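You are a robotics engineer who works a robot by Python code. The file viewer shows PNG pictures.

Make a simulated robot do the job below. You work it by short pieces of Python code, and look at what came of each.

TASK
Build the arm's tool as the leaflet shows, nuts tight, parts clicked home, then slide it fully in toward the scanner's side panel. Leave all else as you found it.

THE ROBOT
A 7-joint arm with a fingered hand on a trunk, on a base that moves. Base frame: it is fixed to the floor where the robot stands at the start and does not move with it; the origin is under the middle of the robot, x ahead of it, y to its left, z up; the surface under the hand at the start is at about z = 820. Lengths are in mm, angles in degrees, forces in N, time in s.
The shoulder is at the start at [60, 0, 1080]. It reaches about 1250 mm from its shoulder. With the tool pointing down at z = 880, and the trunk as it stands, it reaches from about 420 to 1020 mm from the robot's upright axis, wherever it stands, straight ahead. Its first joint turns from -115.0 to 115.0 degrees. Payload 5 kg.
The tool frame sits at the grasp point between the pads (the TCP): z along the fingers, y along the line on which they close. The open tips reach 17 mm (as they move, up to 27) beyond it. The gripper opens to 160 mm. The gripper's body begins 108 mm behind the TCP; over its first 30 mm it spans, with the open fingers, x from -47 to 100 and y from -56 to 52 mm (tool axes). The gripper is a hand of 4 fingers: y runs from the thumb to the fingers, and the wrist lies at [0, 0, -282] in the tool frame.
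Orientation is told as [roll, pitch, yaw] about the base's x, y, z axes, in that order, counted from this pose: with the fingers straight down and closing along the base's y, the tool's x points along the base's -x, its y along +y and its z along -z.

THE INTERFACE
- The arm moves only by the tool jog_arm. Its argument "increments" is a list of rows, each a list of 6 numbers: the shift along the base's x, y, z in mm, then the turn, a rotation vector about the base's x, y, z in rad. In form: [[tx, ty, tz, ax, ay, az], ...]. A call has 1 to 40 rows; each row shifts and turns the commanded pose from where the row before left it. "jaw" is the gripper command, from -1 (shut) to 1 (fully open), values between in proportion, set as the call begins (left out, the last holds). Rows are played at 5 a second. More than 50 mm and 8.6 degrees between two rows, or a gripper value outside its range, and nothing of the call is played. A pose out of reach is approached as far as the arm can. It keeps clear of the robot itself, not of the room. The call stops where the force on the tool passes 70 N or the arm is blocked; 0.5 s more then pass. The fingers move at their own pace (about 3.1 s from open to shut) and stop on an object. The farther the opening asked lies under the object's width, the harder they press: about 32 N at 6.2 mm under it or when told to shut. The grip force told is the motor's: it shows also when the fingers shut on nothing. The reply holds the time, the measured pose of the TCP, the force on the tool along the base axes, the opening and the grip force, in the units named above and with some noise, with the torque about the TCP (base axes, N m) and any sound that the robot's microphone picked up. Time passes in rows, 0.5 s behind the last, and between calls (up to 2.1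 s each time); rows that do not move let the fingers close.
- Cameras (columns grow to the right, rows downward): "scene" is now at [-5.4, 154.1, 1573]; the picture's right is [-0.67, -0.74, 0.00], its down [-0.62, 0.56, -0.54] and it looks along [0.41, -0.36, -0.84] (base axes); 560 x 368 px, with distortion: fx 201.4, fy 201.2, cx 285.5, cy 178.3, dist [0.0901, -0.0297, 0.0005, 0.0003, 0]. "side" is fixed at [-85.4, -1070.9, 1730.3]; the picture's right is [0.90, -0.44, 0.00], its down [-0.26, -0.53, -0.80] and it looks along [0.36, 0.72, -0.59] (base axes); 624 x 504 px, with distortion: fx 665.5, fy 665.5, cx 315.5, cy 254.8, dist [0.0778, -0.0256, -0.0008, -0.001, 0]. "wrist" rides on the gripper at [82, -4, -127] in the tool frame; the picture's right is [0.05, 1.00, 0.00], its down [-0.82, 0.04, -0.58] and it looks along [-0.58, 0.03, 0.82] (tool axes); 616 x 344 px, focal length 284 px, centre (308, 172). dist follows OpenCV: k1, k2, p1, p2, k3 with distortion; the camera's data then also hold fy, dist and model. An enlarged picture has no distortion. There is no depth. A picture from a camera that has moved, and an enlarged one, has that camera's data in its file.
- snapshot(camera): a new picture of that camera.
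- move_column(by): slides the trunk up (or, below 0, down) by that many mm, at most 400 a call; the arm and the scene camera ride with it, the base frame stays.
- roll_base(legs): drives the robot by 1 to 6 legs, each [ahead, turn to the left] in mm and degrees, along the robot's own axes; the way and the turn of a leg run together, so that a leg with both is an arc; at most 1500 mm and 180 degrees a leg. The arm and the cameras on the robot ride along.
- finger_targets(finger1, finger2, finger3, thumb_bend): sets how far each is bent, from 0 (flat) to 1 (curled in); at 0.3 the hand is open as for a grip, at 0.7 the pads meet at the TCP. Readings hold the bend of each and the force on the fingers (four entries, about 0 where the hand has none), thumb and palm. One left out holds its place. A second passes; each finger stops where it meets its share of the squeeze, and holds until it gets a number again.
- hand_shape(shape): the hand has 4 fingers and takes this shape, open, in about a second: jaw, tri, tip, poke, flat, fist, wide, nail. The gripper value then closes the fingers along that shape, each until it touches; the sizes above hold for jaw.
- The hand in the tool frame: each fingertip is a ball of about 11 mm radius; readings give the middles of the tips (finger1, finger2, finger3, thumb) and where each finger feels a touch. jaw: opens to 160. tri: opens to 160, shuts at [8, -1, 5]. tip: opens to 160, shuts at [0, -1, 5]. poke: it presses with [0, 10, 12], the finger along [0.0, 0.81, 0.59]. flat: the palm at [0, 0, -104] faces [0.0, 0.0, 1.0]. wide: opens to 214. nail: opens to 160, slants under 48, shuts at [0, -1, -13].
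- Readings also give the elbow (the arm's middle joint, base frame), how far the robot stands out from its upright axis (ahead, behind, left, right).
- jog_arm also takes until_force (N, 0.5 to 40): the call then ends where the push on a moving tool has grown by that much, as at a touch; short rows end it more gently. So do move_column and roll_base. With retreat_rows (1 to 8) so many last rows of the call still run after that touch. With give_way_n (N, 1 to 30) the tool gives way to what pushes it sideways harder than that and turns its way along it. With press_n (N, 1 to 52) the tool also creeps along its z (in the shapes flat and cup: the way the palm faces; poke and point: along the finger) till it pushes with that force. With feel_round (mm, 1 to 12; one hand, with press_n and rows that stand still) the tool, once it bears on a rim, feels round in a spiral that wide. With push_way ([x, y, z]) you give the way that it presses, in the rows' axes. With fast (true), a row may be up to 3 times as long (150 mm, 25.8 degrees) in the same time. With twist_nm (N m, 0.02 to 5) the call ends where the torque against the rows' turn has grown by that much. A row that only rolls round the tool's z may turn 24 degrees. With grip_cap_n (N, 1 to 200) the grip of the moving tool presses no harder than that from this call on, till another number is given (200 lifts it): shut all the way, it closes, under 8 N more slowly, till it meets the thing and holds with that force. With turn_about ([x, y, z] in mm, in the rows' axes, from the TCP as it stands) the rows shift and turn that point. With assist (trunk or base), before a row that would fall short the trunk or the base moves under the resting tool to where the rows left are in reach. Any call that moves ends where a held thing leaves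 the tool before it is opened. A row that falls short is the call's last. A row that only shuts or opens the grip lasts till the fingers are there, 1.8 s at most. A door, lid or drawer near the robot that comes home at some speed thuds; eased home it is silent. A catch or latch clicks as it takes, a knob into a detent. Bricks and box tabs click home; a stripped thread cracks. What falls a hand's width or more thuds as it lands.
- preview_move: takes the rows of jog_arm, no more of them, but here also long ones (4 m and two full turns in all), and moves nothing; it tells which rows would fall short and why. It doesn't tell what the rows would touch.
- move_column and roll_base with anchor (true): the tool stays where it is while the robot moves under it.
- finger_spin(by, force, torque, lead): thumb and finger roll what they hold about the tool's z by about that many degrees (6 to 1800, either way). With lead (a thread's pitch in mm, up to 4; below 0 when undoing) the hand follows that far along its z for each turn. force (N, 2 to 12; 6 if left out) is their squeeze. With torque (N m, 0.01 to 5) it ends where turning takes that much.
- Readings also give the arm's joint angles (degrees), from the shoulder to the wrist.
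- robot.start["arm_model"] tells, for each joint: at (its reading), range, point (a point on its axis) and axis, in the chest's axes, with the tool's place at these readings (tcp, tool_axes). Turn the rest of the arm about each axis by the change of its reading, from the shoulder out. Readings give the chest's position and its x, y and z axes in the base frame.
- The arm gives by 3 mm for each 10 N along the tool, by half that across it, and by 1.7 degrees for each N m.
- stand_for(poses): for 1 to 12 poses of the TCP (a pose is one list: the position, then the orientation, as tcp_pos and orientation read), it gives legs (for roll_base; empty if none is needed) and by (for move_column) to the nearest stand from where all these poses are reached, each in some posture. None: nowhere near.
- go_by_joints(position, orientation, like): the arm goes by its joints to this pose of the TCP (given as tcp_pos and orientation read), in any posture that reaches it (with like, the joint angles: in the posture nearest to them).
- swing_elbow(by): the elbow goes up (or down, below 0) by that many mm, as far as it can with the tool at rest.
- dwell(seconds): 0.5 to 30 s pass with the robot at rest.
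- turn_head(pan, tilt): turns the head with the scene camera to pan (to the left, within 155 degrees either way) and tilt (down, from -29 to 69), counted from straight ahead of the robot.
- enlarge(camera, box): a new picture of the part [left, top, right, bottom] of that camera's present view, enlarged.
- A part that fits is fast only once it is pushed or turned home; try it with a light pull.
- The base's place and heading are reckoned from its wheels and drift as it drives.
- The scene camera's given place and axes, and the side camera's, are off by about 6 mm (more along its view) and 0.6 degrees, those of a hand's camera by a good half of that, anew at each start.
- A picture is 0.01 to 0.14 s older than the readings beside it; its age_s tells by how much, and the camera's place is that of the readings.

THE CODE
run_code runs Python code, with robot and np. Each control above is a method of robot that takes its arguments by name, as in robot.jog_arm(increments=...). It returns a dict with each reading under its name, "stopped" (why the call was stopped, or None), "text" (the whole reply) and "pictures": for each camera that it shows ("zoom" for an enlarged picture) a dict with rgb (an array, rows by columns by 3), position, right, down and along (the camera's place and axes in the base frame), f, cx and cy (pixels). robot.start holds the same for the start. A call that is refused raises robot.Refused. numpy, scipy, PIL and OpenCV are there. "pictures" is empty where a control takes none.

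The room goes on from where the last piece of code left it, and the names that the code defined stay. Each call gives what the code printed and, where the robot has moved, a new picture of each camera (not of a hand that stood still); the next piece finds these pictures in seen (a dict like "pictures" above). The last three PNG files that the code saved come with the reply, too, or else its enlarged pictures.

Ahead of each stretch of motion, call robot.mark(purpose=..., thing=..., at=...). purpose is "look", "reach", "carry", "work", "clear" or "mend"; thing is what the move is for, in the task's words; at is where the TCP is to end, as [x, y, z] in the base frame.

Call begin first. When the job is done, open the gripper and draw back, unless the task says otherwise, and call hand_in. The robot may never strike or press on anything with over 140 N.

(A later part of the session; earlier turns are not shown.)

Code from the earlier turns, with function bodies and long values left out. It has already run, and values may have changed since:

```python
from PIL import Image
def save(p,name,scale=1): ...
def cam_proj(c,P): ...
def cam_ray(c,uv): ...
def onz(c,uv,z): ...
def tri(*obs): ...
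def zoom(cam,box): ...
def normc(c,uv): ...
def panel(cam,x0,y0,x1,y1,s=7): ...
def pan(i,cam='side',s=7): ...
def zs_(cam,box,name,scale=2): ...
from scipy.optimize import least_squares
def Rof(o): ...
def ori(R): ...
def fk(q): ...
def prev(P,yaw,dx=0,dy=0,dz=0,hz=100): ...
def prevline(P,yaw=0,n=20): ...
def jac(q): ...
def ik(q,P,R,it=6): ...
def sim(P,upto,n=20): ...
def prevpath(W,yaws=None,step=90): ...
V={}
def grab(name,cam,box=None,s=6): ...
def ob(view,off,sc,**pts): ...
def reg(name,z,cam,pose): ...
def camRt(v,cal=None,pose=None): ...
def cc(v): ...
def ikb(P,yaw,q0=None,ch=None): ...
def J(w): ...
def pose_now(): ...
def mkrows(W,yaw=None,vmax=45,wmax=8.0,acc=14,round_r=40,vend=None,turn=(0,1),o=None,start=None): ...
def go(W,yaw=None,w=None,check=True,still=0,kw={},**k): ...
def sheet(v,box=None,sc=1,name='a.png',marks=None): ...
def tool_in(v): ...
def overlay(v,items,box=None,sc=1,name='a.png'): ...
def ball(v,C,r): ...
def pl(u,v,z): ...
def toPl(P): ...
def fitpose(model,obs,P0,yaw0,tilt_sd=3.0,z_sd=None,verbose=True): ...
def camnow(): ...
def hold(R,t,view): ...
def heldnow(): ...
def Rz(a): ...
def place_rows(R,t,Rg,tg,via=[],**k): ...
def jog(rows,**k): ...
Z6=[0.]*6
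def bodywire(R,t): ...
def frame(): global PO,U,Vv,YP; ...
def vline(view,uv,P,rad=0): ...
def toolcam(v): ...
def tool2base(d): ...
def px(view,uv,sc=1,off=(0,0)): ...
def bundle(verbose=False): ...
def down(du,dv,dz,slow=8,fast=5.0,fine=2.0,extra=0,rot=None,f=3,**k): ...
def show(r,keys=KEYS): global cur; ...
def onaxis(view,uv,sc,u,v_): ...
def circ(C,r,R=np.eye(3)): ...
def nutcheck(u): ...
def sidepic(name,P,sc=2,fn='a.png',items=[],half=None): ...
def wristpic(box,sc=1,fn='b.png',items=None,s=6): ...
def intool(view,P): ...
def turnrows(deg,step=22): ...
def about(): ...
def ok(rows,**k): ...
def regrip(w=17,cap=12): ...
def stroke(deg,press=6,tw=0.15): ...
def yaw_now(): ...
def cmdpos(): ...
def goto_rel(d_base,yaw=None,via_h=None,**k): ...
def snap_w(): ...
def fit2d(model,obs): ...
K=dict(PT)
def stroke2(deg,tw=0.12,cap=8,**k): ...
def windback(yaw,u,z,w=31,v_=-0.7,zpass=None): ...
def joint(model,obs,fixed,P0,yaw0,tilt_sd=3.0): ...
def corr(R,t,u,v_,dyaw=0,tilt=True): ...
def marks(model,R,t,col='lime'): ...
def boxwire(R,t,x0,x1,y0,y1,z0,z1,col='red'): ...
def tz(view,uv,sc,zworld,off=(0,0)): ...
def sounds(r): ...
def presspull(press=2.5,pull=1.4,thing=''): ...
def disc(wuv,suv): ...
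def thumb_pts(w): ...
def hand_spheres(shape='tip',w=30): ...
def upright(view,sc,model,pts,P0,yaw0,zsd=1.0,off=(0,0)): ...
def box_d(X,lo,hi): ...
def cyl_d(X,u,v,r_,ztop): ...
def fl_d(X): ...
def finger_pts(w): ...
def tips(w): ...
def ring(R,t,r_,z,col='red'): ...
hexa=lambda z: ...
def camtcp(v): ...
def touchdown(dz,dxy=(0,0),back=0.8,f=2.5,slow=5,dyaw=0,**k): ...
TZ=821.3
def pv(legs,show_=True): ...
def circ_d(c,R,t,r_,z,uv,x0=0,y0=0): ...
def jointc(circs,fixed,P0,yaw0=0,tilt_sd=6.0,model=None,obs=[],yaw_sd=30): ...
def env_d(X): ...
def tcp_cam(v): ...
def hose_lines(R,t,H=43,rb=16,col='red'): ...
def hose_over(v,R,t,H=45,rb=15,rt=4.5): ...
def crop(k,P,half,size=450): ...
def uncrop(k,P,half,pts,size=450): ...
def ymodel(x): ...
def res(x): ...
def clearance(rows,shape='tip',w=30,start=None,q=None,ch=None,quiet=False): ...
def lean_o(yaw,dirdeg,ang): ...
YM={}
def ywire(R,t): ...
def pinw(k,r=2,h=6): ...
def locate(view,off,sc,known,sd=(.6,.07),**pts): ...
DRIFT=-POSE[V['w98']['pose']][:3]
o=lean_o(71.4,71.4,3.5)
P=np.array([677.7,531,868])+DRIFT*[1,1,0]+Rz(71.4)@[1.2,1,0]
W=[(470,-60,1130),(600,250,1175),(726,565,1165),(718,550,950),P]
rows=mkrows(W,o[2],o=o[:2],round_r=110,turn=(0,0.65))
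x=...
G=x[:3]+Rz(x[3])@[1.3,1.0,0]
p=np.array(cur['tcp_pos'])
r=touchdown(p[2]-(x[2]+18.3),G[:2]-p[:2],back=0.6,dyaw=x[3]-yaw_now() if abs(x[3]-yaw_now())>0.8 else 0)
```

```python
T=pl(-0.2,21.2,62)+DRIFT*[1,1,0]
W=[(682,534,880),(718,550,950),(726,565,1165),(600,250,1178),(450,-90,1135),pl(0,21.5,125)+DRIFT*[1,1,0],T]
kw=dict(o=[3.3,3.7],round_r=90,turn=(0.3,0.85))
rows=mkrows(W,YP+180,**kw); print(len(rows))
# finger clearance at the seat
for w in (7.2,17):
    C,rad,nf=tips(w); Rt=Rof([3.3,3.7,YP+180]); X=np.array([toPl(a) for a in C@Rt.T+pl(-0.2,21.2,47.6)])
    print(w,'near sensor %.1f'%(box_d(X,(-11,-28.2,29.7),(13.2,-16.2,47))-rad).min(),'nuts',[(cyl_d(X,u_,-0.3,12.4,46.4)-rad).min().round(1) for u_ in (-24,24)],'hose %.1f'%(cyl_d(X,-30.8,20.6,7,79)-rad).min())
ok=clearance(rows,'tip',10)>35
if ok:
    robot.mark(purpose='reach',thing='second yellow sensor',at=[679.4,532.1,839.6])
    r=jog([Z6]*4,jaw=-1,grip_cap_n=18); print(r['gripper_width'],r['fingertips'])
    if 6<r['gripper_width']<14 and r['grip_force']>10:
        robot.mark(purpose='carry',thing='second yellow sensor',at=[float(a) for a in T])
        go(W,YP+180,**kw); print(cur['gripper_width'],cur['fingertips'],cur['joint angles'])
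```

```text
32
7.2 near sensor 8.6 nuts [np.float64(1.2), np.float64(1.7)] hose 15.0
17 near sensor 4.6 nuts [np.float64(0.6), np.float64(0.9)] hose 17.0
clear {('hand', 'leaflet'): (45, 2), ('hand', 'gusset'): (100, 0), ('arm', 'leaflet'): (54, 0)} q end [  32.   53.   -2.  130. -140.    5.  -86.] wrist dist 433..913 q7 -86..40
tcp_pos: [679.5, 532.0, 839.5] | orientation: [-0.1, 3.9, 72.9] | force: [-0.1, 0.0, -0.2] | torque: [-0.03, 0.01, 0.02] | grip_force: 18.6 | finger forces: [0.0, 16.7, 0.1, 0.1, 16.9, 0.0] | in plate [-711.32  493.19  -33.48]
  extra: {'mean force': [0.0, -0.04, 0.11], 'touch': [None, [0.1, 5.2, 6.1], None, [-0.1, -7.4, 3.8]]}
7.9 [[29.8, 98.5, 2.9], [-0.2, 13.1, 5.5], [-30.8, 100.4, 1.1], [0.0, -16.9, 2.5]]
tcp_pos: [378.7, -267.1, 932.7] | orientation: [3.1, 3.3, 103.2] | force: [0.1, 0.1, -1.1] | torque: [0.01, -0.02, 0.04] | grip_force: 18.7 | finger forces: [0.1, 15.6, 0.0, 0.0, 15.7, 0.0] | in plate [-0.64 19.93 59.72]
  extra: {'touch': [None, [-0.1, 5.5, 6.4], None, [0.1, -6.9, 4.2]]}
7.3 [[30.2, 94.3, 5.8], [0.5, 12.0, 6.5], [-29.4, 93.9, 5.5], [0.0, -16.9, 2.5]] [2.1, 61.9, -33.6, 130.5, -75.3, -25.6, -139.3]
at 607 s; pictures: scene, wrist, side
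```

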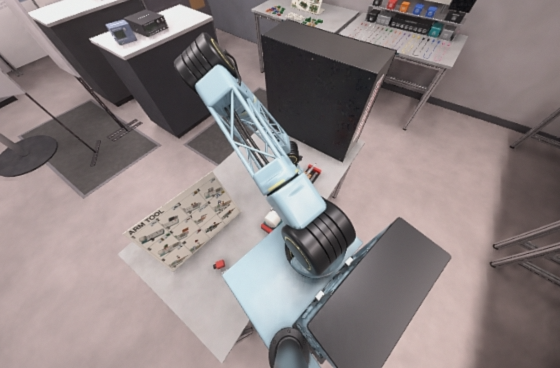

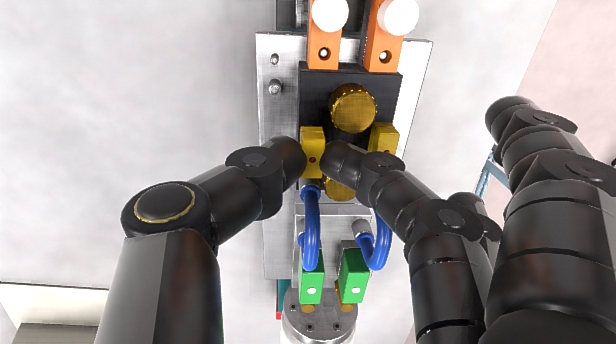

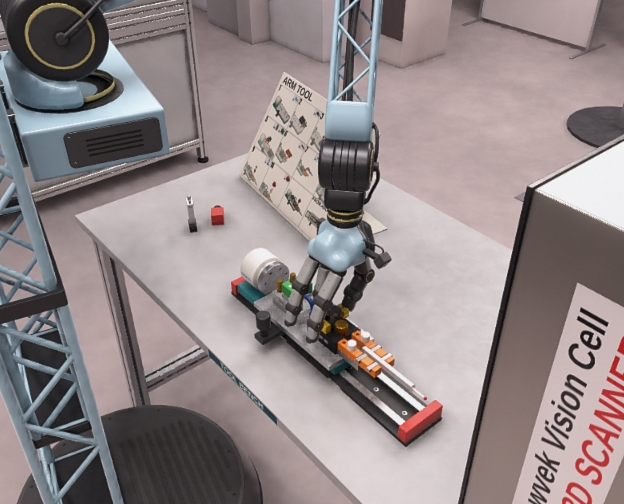

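```python
n=wristpic([262,45,412,195],sc=1.2)
b=sidepic('s21',pl(10,15,40),sc=4,half=(120,105))
```

```text
b.png view w100 off [0, 0] sc 1.2 size (1078, 1080)
a.png view s21 off [151, 158] sc 4 size (960, 840)
at 607 s; pictures: b.png, a.png
```

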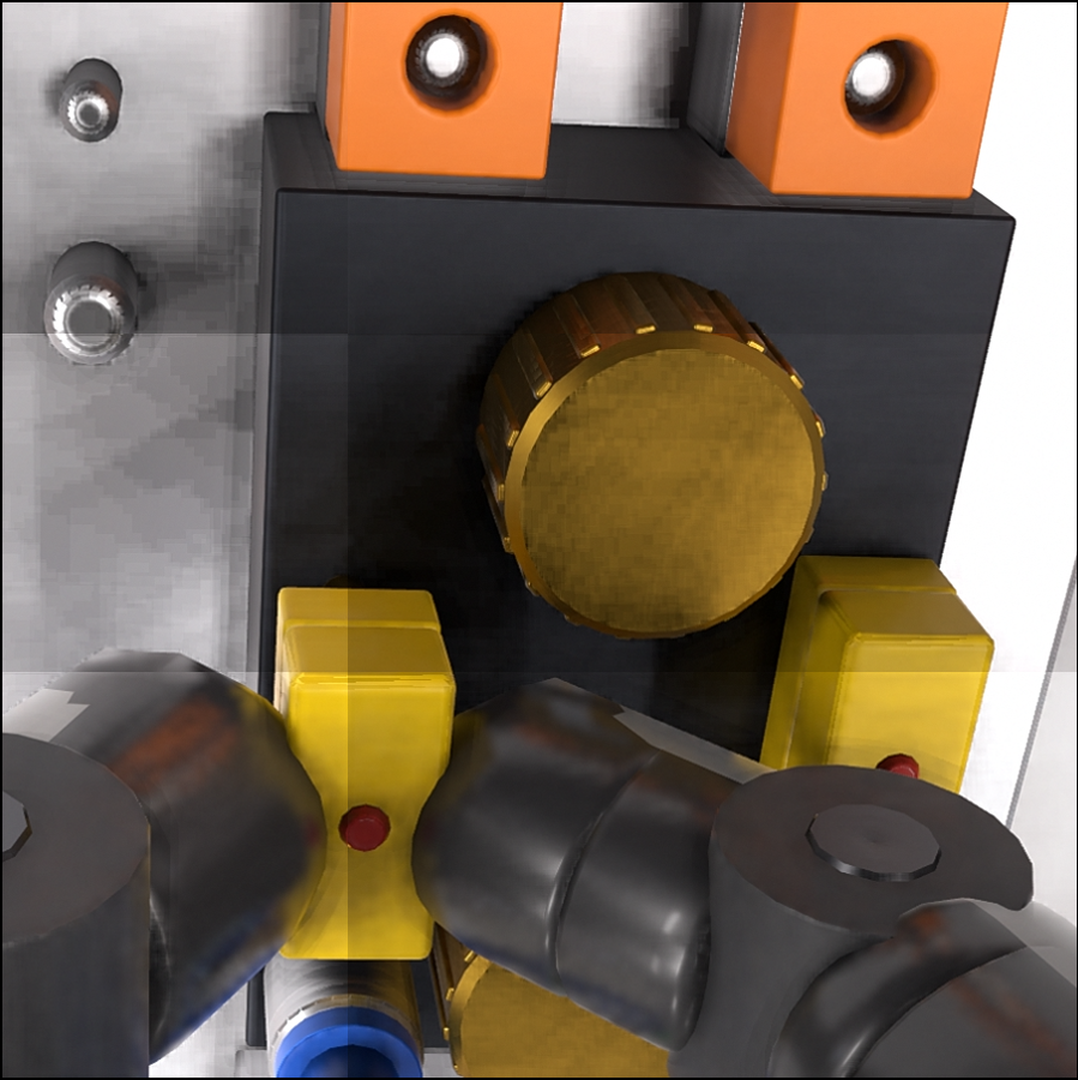

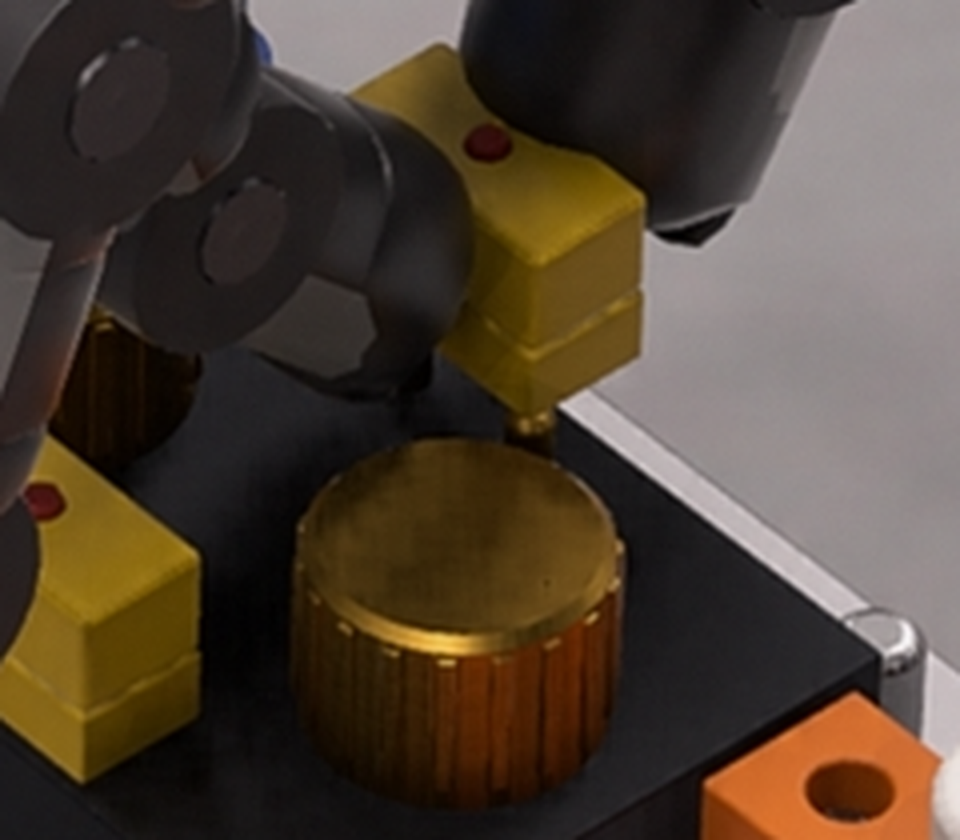

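```python
POSE_SD=np.array([1.3,1.3,0.8,0.12,0.12,0.15])
for k,p in YM.items(): K['yN_'+k]=pl(1.15+p[0],-22.17+p[1],30.0+p[2])
obs=[('w100',(0,0),1.2,{'bfF':(279,590),'bfN':(432,592),'tfF':(288,678),'tfN':(454,681),'trF':(282,956),'trN':(431,958),'led':(364,831)}),
('s21',(151,158),4,{'trF':(442,44),'tfF':(645,197),'tfN':(536,262),'bfN':(535,417),'bfF':(642,354),'led':(487,139)})]
fixed=[('w100',(0,0),1.2,{'q_cFF':(278,189),'q_cFN':(1014,219),'mpin1':(88,321),'mpin2':(88,114),'q_dF':(440,54),'q_dN':(869,79),'yN_bfF':(798,557),'yN_bfN':(936,561),'yN_tfF':(848,636),'yN_tfN':(992,640)}),
('s21',(151,158),4,{'yN_tfN':(88,622),'yN_tfF':(200,557),'yN_bfN':(84,782),'yN_bfF':(199,715),'ledN':(42,497),'q_cFF':(880,655),'mpin1':(882,632)})]
R,t=joint(YM,obs,fixed,pl(1,22,42),YP,tilt_sd=4)
print(corr(R,t,1.1,21.8))
it=ywire(R,t)+pinw('q_yF2')+pinw('q_yF1')+ywire(Rz(YP),pl(1.15,-22.17,30))
overlay('w100',it,box=[150,380,900,850],sc=1.4,name='b.png'); overlay('s21',it,box=[151,158,391,368],sc=4,name='a.png')
```

```text
in plate [ 1.93 21.93 42.07] dyaw 0.86 tilt [ 0.83 -0.03] sd [0.13 0.16 0.18 0.45 0.47 0.35] cam [ 1.44  0.11 -0.69]
 res {'s21:bfN': [-1.6, 0.9]}
(np.float64(-0.8345187909409943), np.float64(-0.13122445620624035), array([-0.01,  0.  , -0.01]), [2.5321302903232095, -2.0559363603720158, -17.651831129902803])
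b.png view w100 off [150, 380] sc 1.4 size (1050, 658)
a.png view s21 off [151, 158] sc 4 size (960, 840)
at 607 s; pictures: b.png, a.png
```

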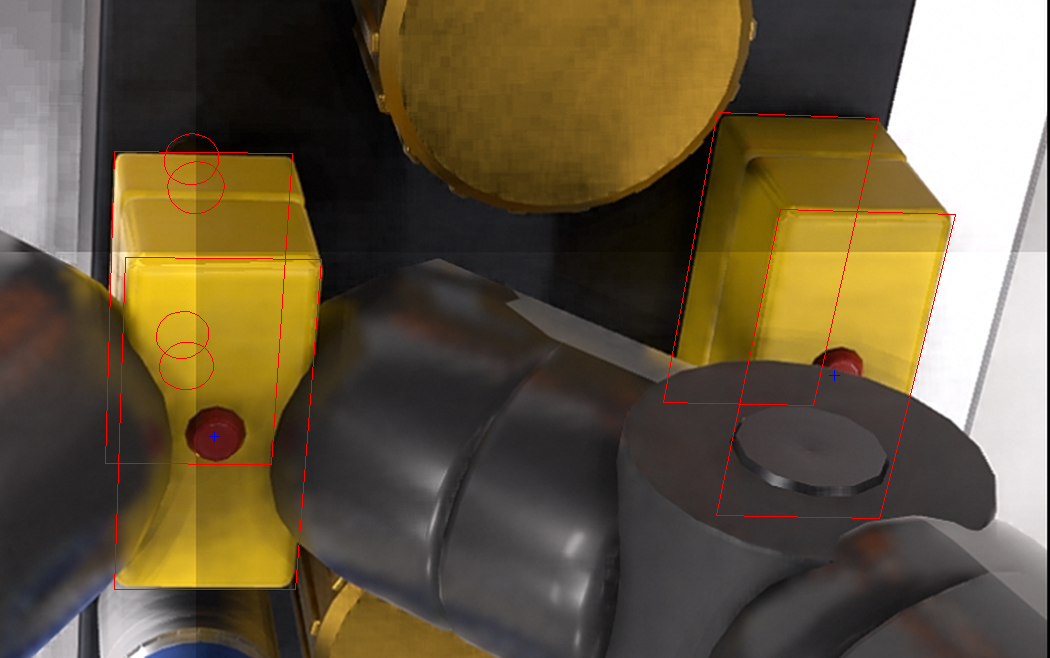

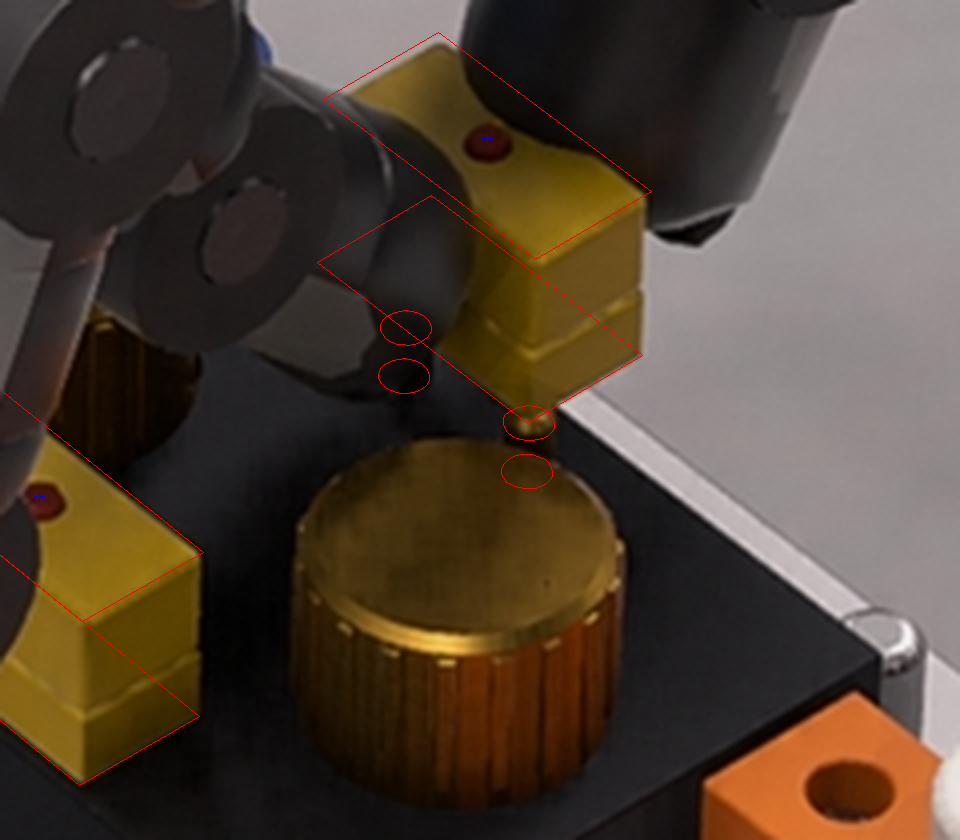

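```python
robot.mark(purpose='work',thing='second yellow sensor',at=[float(x) for x in pl(-1.4,19.8,47)])
c=-0.8*U-0.1*Vv
rows=[[c[0]/2,c[1]/2,-2.2,0,0,np.radians(-0.4)]]*2+[[0,0,-1.1,0,0,0]]*13
r=jog(rows,until_force=10); print(sounds(r),r['fingertips'])
b=sidepic('s22',pl(10,15,40),sc=4,half=(120,105))
```

```text
tcp_pos: [378.1, -266.6, 920.3] | orientation: [3.2, 3.3, 102.7] | force: [0.8, 1.3, 2.4] | torque: [0.03, 0.04, 0.02] | grip_force: 17.7 | finger forces: [0.0, 17.7, 0.0, 0.0, 18.2, 0.1] | in plate [-1.26 19.46 47.32]
STOPPED: stopped in row 15: the force on the tool changed by as much as was asked; the commanded po
  extra: {'touch': [None, [-0.3, 5.0, 4.9], None, [0.3, -7.0, 4.4]], 'heard': 'snap'}
['heard: snap'] [[30.2, 94.3, 5.8], [0.5, 12.0, 6.5], [-29.4, 93.9, 5.5], [0.0, -16.9, 2.5]]
a.png view s22 off [151, 158] sc 4 size (960, 840)
at 611 s; pictures: scene, wrist, side, a.png
```

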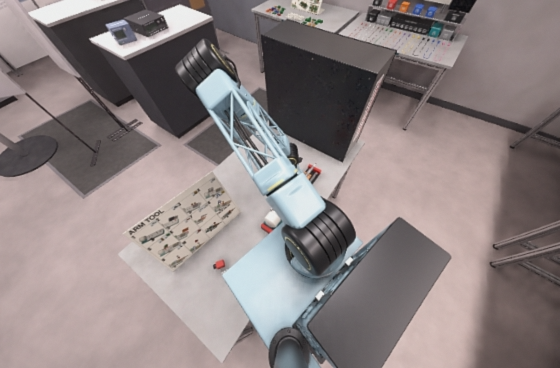

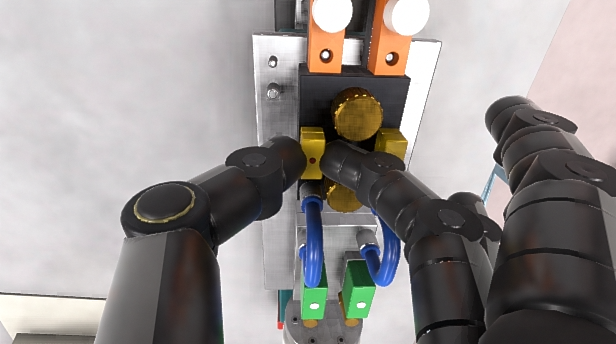

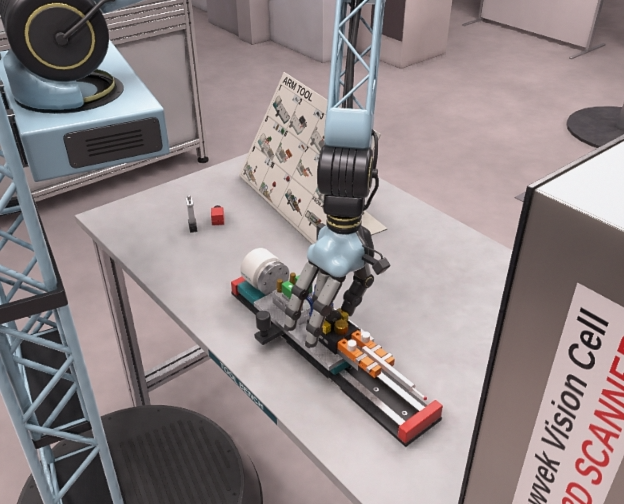

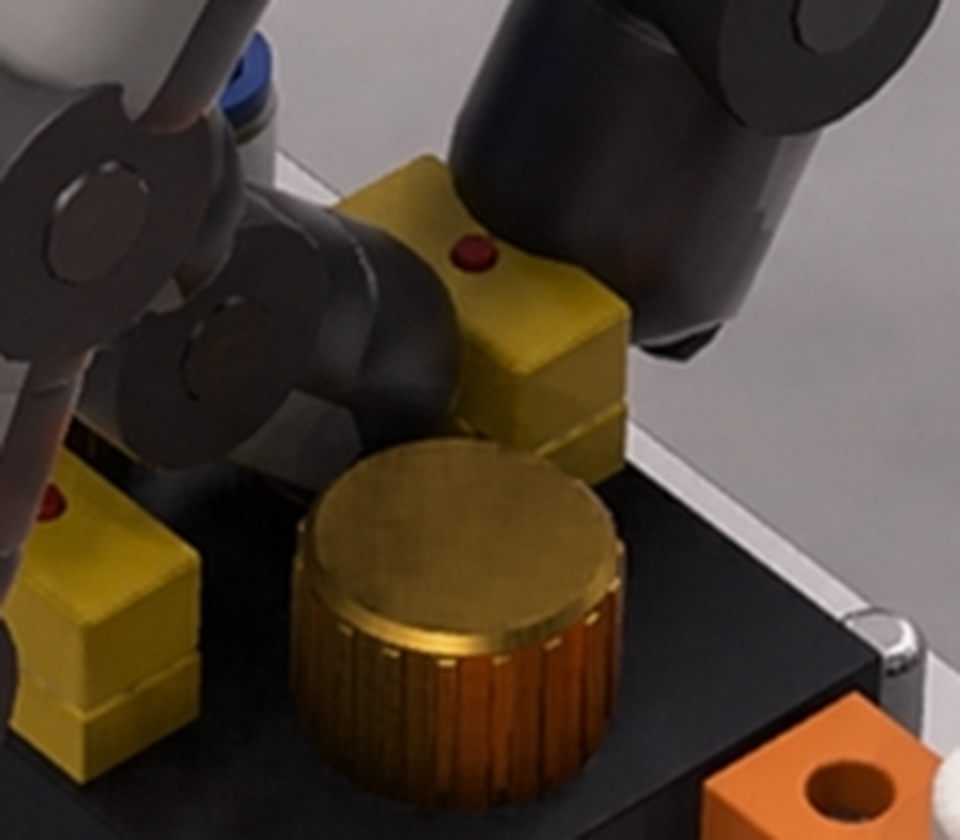

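```python
robot.mark(purpose='work',thing='second yellow sensor (light pull)',at=[float(x) for x in pl(-1.2,19.5,49)])
r=jog([[0,0,1.25,0,0,0]]*2+[Z6]*2); print(sounds(r))
print({k:K[k].round(1).tolist() for k in K if k.startswith('mt') or k.startswith('rc')})
Mc=np.array([262,263,865.])
L=[]
for k,v in V.items():
    uv=cam_proj(cc(k),Mc)[0]; d=(Mc-v['position'])@v['along']; h,w=v['rgb'].shape[:2]
    if d>0 and 0<uv[0]<w and 0<uv[1]<h: print(k,v['cam'],uv.round(0),'px/mm %.2f'%(v['f']/d)); L.append(k)
sidepic('s23',np.array([290,265,865.]),sc=2.6,half=(190,160))
p9=pan(9)[0];p10=pan(10)[0]
Image.fromarray(np.hstack([p9,p10])).save('b.png')
```

```text
tcp_pos: [377.9, -266.7, 920.7] | orientation: [3.2, 3.3, 102.7] | force: [0.9, 2.6, -2.5] | torque: [0.01, 0.0, -0.02] | grip_force: 17.6 | finger forces: [0.0, 16.1, 0.0, 0.0, 17.9, 0.1] | in plate [-1.21 19.24 47.72]
  extra: {'mean force': [1.62, 2.15, -1.41], 'touch': [None, [-0.5, 5.3, 4.8], None, [0.6, -6.7, 3.8]]}
[]
{'mtB': [263.1, 269.9, 909.1], 'mtS': [259.2, 253.3, 907.5], 'rc_bR': [334.2, 243.6, 821.5], 'rc_bL': [306.6, 253.9, 821.7], 'rc_tR': [334.3, 245.4, 849.1], 'rc_tL': [307.7, 254.4, 850.3], 'rc_fL': [318.9, 285.9, 850.9], 'rc_fR': [346.2, 276.6, 849.9]}
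s0 side [125. 256.] px/mm 2.50
c1 scene [753. 884.] px/mm 1.69
B2 scene [139. 314.] px/mm 1.15
A1 side [ 85. 166.] px/mm 1.61
w5 wrist [1330.   80.] px/mm 10.04
s4 side [ 97. 138.] px/mm 2.50
c4 scene [671. 630.] px/mm 1.22
c5 scene [671. 630.] px/mm 1.22
a.png view s23 off [78, 107] sc 2.6 size (988, 832)
at 612 s; pictures: scene, wrist, side, a.png, b.png
```

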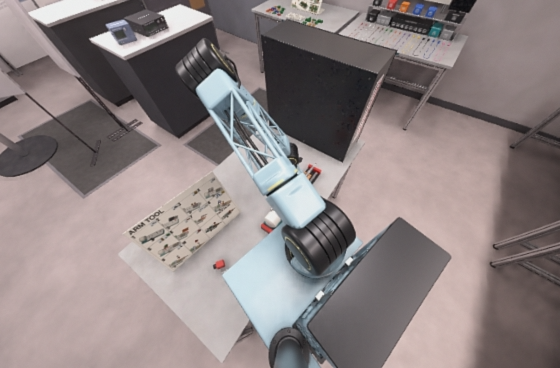

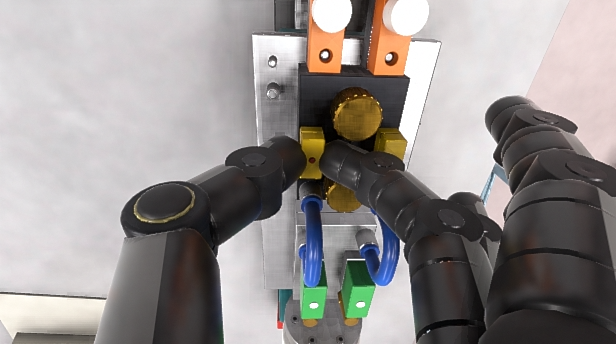

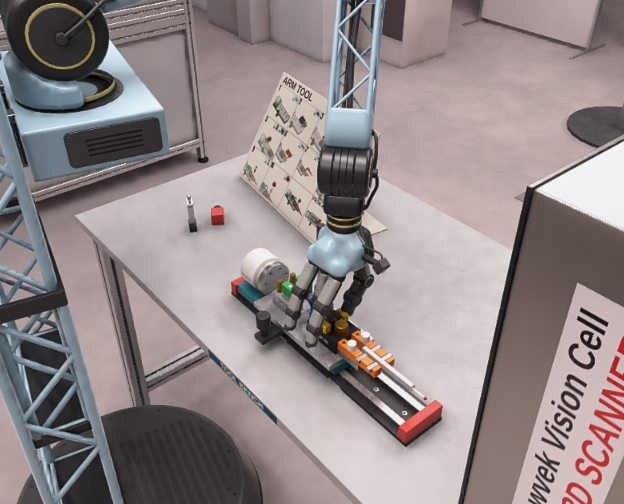

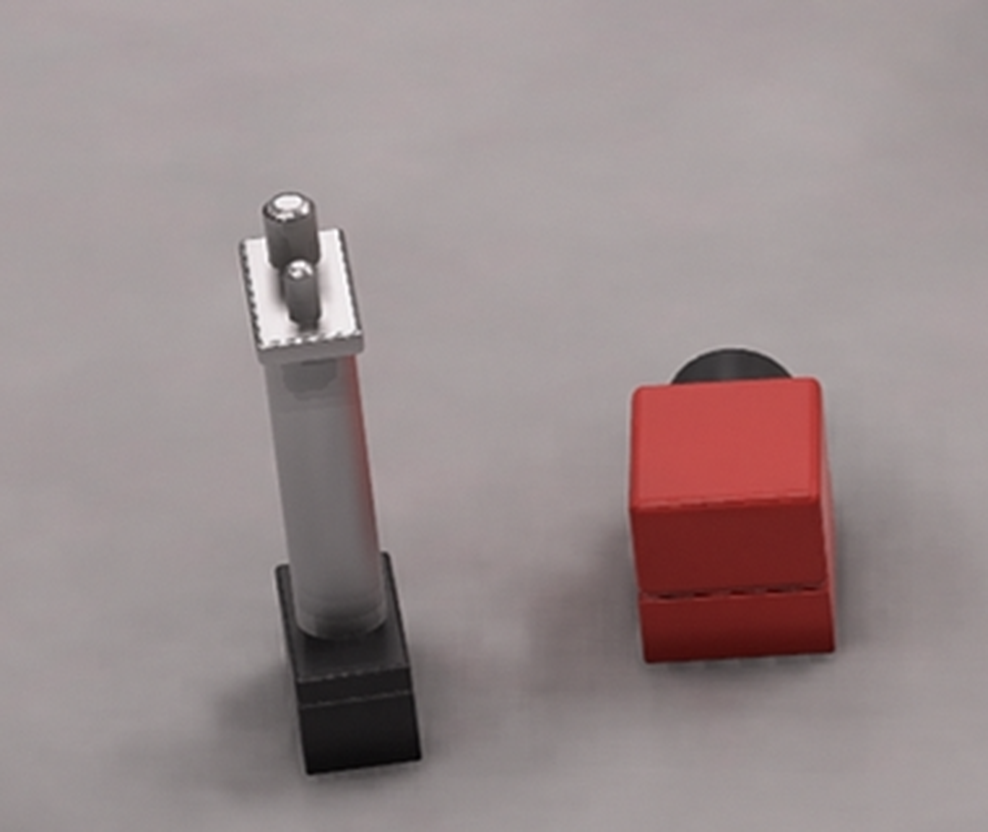

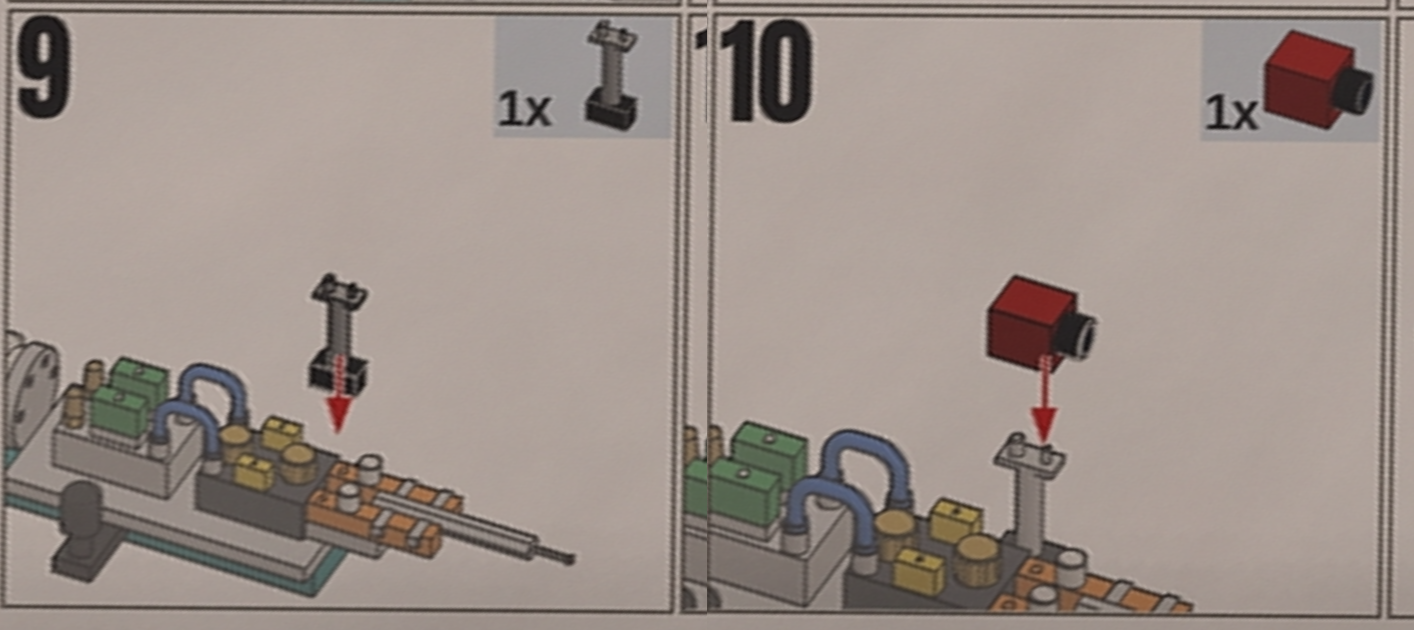

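```python
I=Image.new('RGB',(1350,700))
def crop2(k,P,hw,hh,size):
    uv=cam_proj(cc(k),P)[0]; o=(int(uv[0]-hw),int(uv[1]-hh)); im=Image.fromarray(V[k]['rgb']).crop([o[0],o[1],o[0]+2*hw,o[1]+2*hh]); sc=size/(2*hw); print(k,o,sc); return im.resize((size,int(2*hh*sc)),Image.LANCZOS)
I.paste(crop2('c1',Mc,75,75,675),(0,0)); I.paste(crop2('c4',Mc,56,56,675),(675,0)); I.save('a.png')
sheet('w5',sc=0.6,name='b.png')
```

```text
c1 (678, 809) 4.5
c4 (614, 573) 6.026785714285714
b.png view w5 off [0, 0] sc 0.6 size (1087, 594)
at 612 s; pictures: a.png, b.png
```

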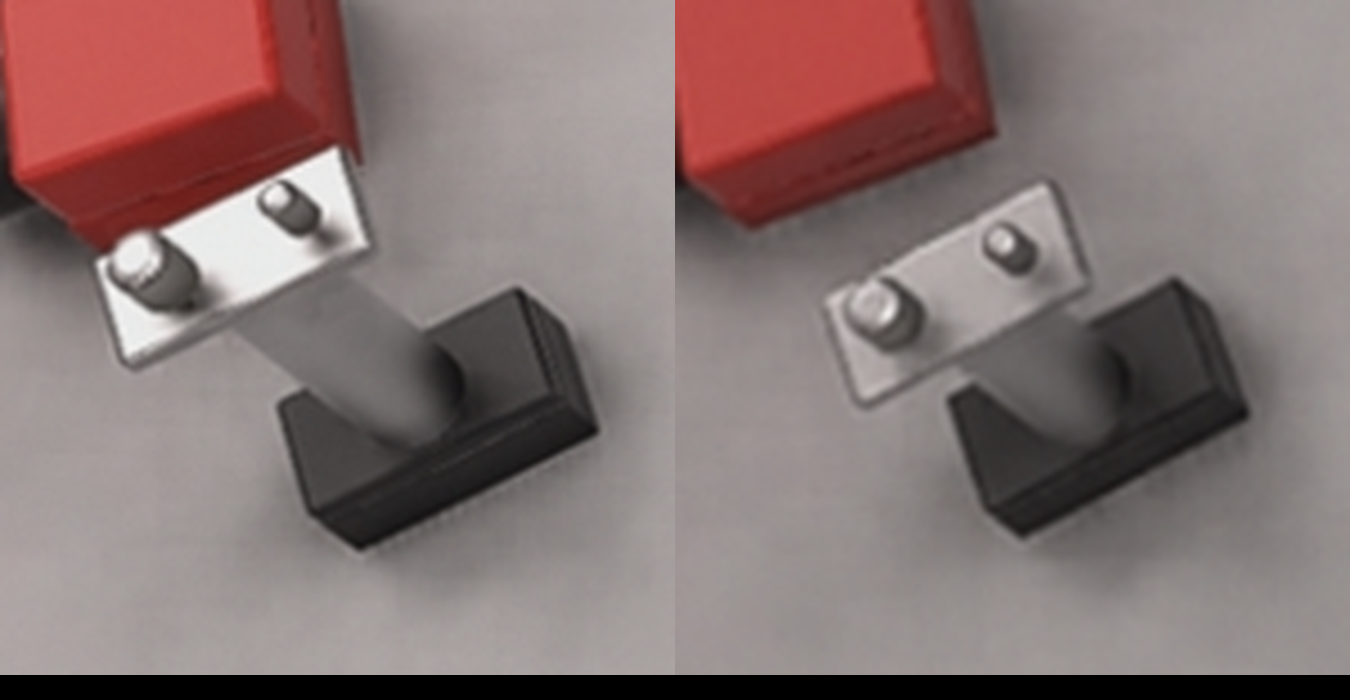

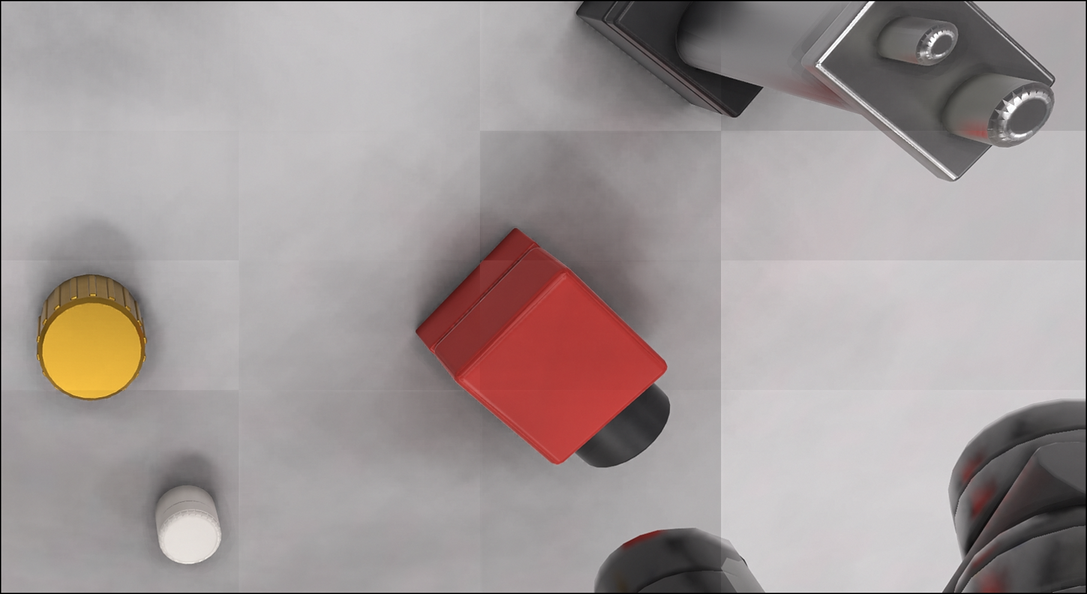

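```python
def mastmodel(d):
    L,W,H,Lp,Wp,Hp,xb,zb,xs,zs=d; M={}
    for sx,a in ((-1,'r'),(1,'f')):
        for sy,b in ((-1,'N'),(1,'F')):
            M['b'+a+b]=(sx*L/2,sy*W/2,0); M['t'+a+b]=(sx*L/2,sy*W/2,H); M['p'+a+b]=(sx*Lp/2,sy*Wp/2,Hp)
    M['big']=(xb,0,zb); M['small']=(xs,0,zs); return M
MO=[('s23',(78,107),2.6,{'bfN':(305,774),'bfF':(421,760),'tfN':(297,682),'tfF':(411,668),'trN':(276,567),'trF':(387,553),'pfN':(256,344),'pfF':(361,334),'prN':(240,241),'prF':(343,230),'big':(289,203),'small':(300,268)}),
('c1',(678,809),4.5,{'brN':(361,550),'bfN':(599,432),'trN':(313,511),'tfN':(556,394),'tfF':(519,287),'trF':(276,403),'prN':(127,363),'pfN':(370,243),'pfF':(337,147),'prF':(95,260),'big':(135,255),'small':(277,196)}),
('w5',(0,0),0.6,{'bfF':(578,14),'trF':(737,118),'pfF':(816,67),'prF':(954,179),'prN':(1054,81),'big':(1026,112),'small':(939,43)})]
def res(x):
    M=mastmodel(x[4:14]); E=[]
    for i,(k,off,sc,d) in enumerate(MO):
        c=cc(k); s=c['f']/((Mc-c['position'])@c['along']); o=x[14+2*i:16+2*i]
        P=np.array([M[a] for a in d])@Rz(x[3]).T+x[:3]; uv=np.array(list(d.values()))/sc+off
        E+=list(((cam_proj(c,P)+o*s-uv)/s/0.3).ravel())+list(o/1.0)
    return np.r_[E,(x[2]-TZ)/0.7]
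s=least_squares(res,np.r_[261,262,TZ,-103,32,17,17,32,16,77,-8.5,88,8.5,86,np.zeros(6)],loss='soft_l1'); print(s.x.round(2),s.cost)
MM=mastmodel(s.x[4:14]); MX=s.x[:4].copy(); MD=s.x[4:14].copy()
def mwire(R,t):
    L,W,H,Lp,Wp,Hp,xb,zb,xs,zs=MD
    return boxwire(R,t,-L/2,L/2,-W/2,W/2,0,H)+boxwire(R,t,-Lp/2,Lp/2,-Wp/2,Wp/2,Hp-4,Hp)+[ring(R,t,7,H),ring(R,t+R@[xb,0,0],4,zb-1),ring(R,t+R@[xs,0,0],2.5,zs-1)]
overlay('s23',mwire(Rz(MX[3]),MX[:3]),box=[78+60,107+50,78+200,107+320],sc=3.2,name='a.png')
```

```text
[ 261.45  262.44  820.82 -102.87   33.33   17.48   17.08   30.69   15.21
   77.44   -7.68   87.82    9.17   86.31   -0.08   -0.05   -0.94   -0.32
    0.05   -0.11] 13.427822419404603
a.png view s23 off [138, 157] sc 3.2 size (448, 864)
at 612 s; pictures: a.png
```

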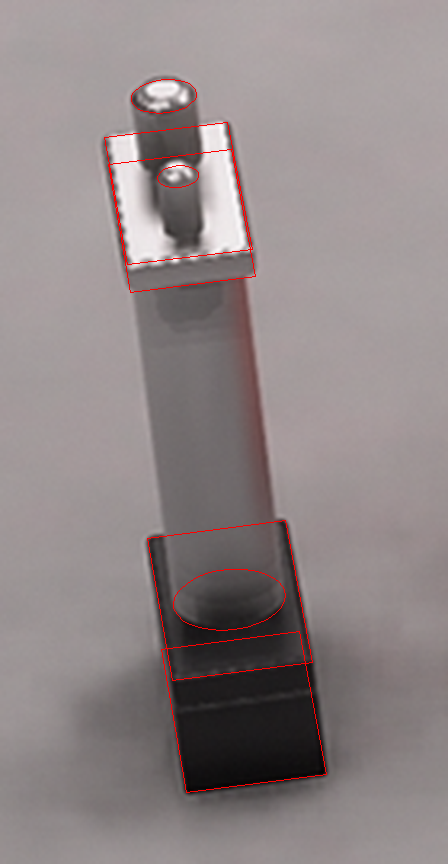

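```python
b=sidepic('s24',pl(10,15,40),sc=4,half=(120,105),items=ywire(Rz(YP),pl(1.1,21.8,30)))
ym=MX[3]+180
Pm=np.array([MX[0],MX[1],TZ+53+13])+DRIFT*[1,1,0]+Rz(ym)@[0,1,0]
p=np.array(cur['tcp_pos'])
W=[p+[0,0,50],pl(-15,45,125),(410,40,1000),(345,225,985),(Pm[0],Pm[1],965),Pm]
rows=mkrows(W,ym,round_r=50,turn=(0.08,0.8)); print(len(rows)); clearance(rows,'tip',34)
print(robot.preview_move(increments=rows)['text'].split('\n')[0])
```

```text
a.png view s24 off [151, 158] sc 4 size (960, 840)
20
clear {('hand', 'flange'): (46, 6)} q end [-64.  62. -14. 138. -33. -23. -79.] wrist dist 396..483 q7 -139..-79
every row is in reach
at 612 s; pictures: scene, wrist, side, a.png
```

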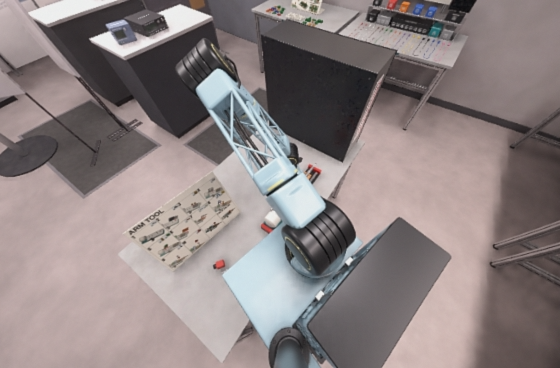

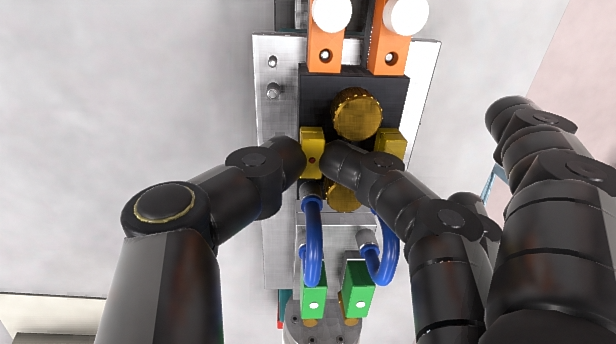

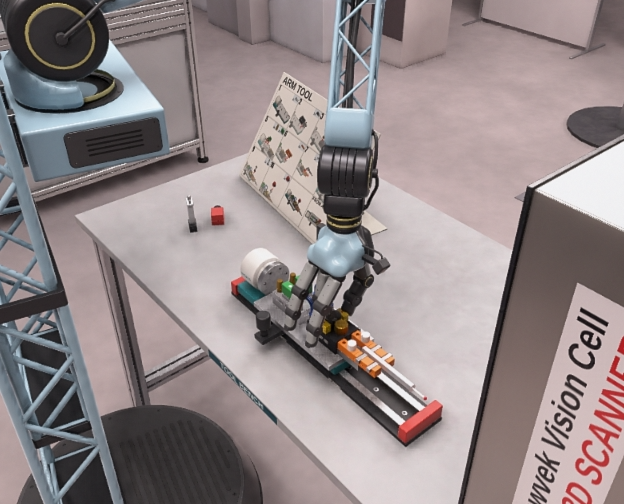

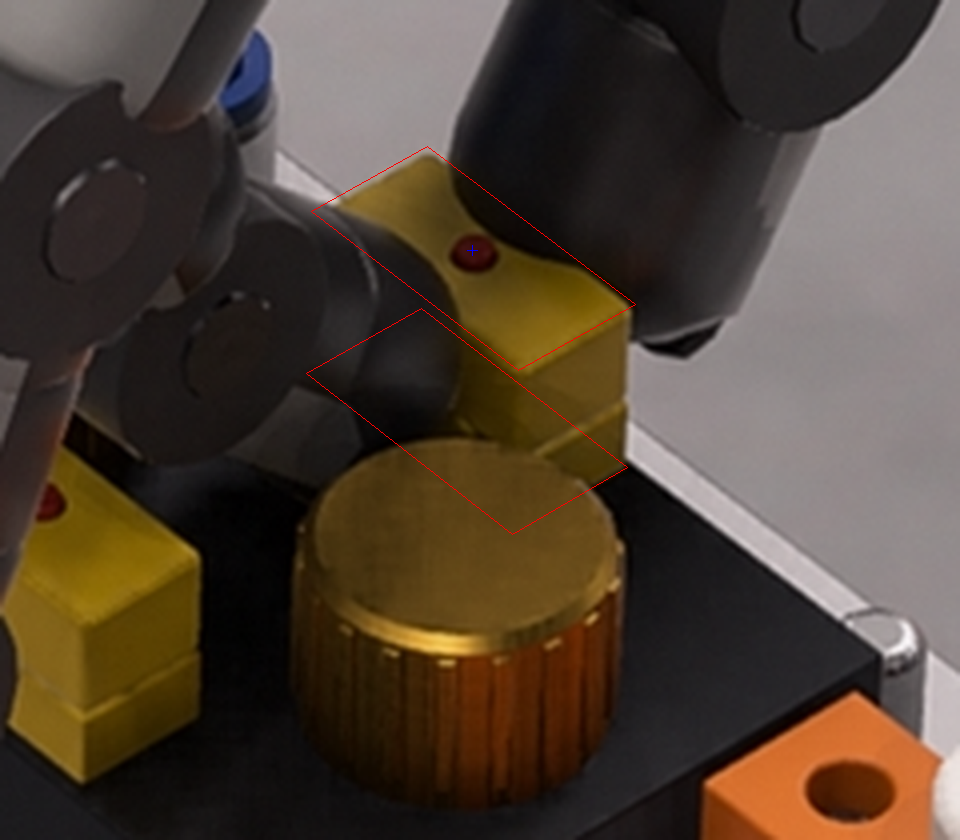

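```python
robot.mark(purpose='clear',thing='second yellow sensor',at=[float(x) for x in p])
r=jog([Z6]*2,jaw=J(15.5))
Pm[2]=934; p=np.array(cur['tcp_pos'])
W=[p+[0,0,55],pl(-15,45,128),(410,40,1000),(345,225,985),(Pm[0],Pm[1],968),Pm]
robot.mark(purpose='reach',thing='mast',at=[float(a) for a in Pm])
go(W,ym,round_r=50,turn=(0.1,0.8)); print(cur['joint angles'])
n=wristpic([260,60,370,190],sc=1.4,items=lambda n:mwire(Rz(MX[3]),MX[:3]+DRIFT))
overlay(n,[],sc=1.4,name='a.png')
```

```text
tcp_pos: [377.9, -266.7, 920.6] | orientation: [3.2, 3.3, 102.7] | force: [-0.6, -0.8, 1.0] | torque: [0.0, 0.02, 0.02] | grip_force: 0.1 | finger forces: [0.0, 0.0, 0.0, 0.0, 0.0, 0.0] | in plate [-1.21 19.24 47.62]
  extra: {'mean force': [0.5, 1.07, -0.46]}
tcp_pos: [261.0, 261.2, 936.4] | orientation: [0.2, 0.1, 76.9] | force: [-0.4, 0.5, 0.8] | torque: [0.0, 0.03, 0.01] | grip_force: 0.1 | finger forces: [0.0, 0.0, 0.1, 0.1, 0.0, 0.0] | in plate [-541.87   24.4    63.42]
[-61.2, 54.0, -12.3, 141.6, -34.8, -17.7, -79.6]
b.png view w101 off [0, 0] sc 1.4 size (923, 1092)
a.png view w101 off [0, 0] sc 1.4 size (923, 1092)
at 618 s; pictures: scene, wrist, side, b.png, a.png
```

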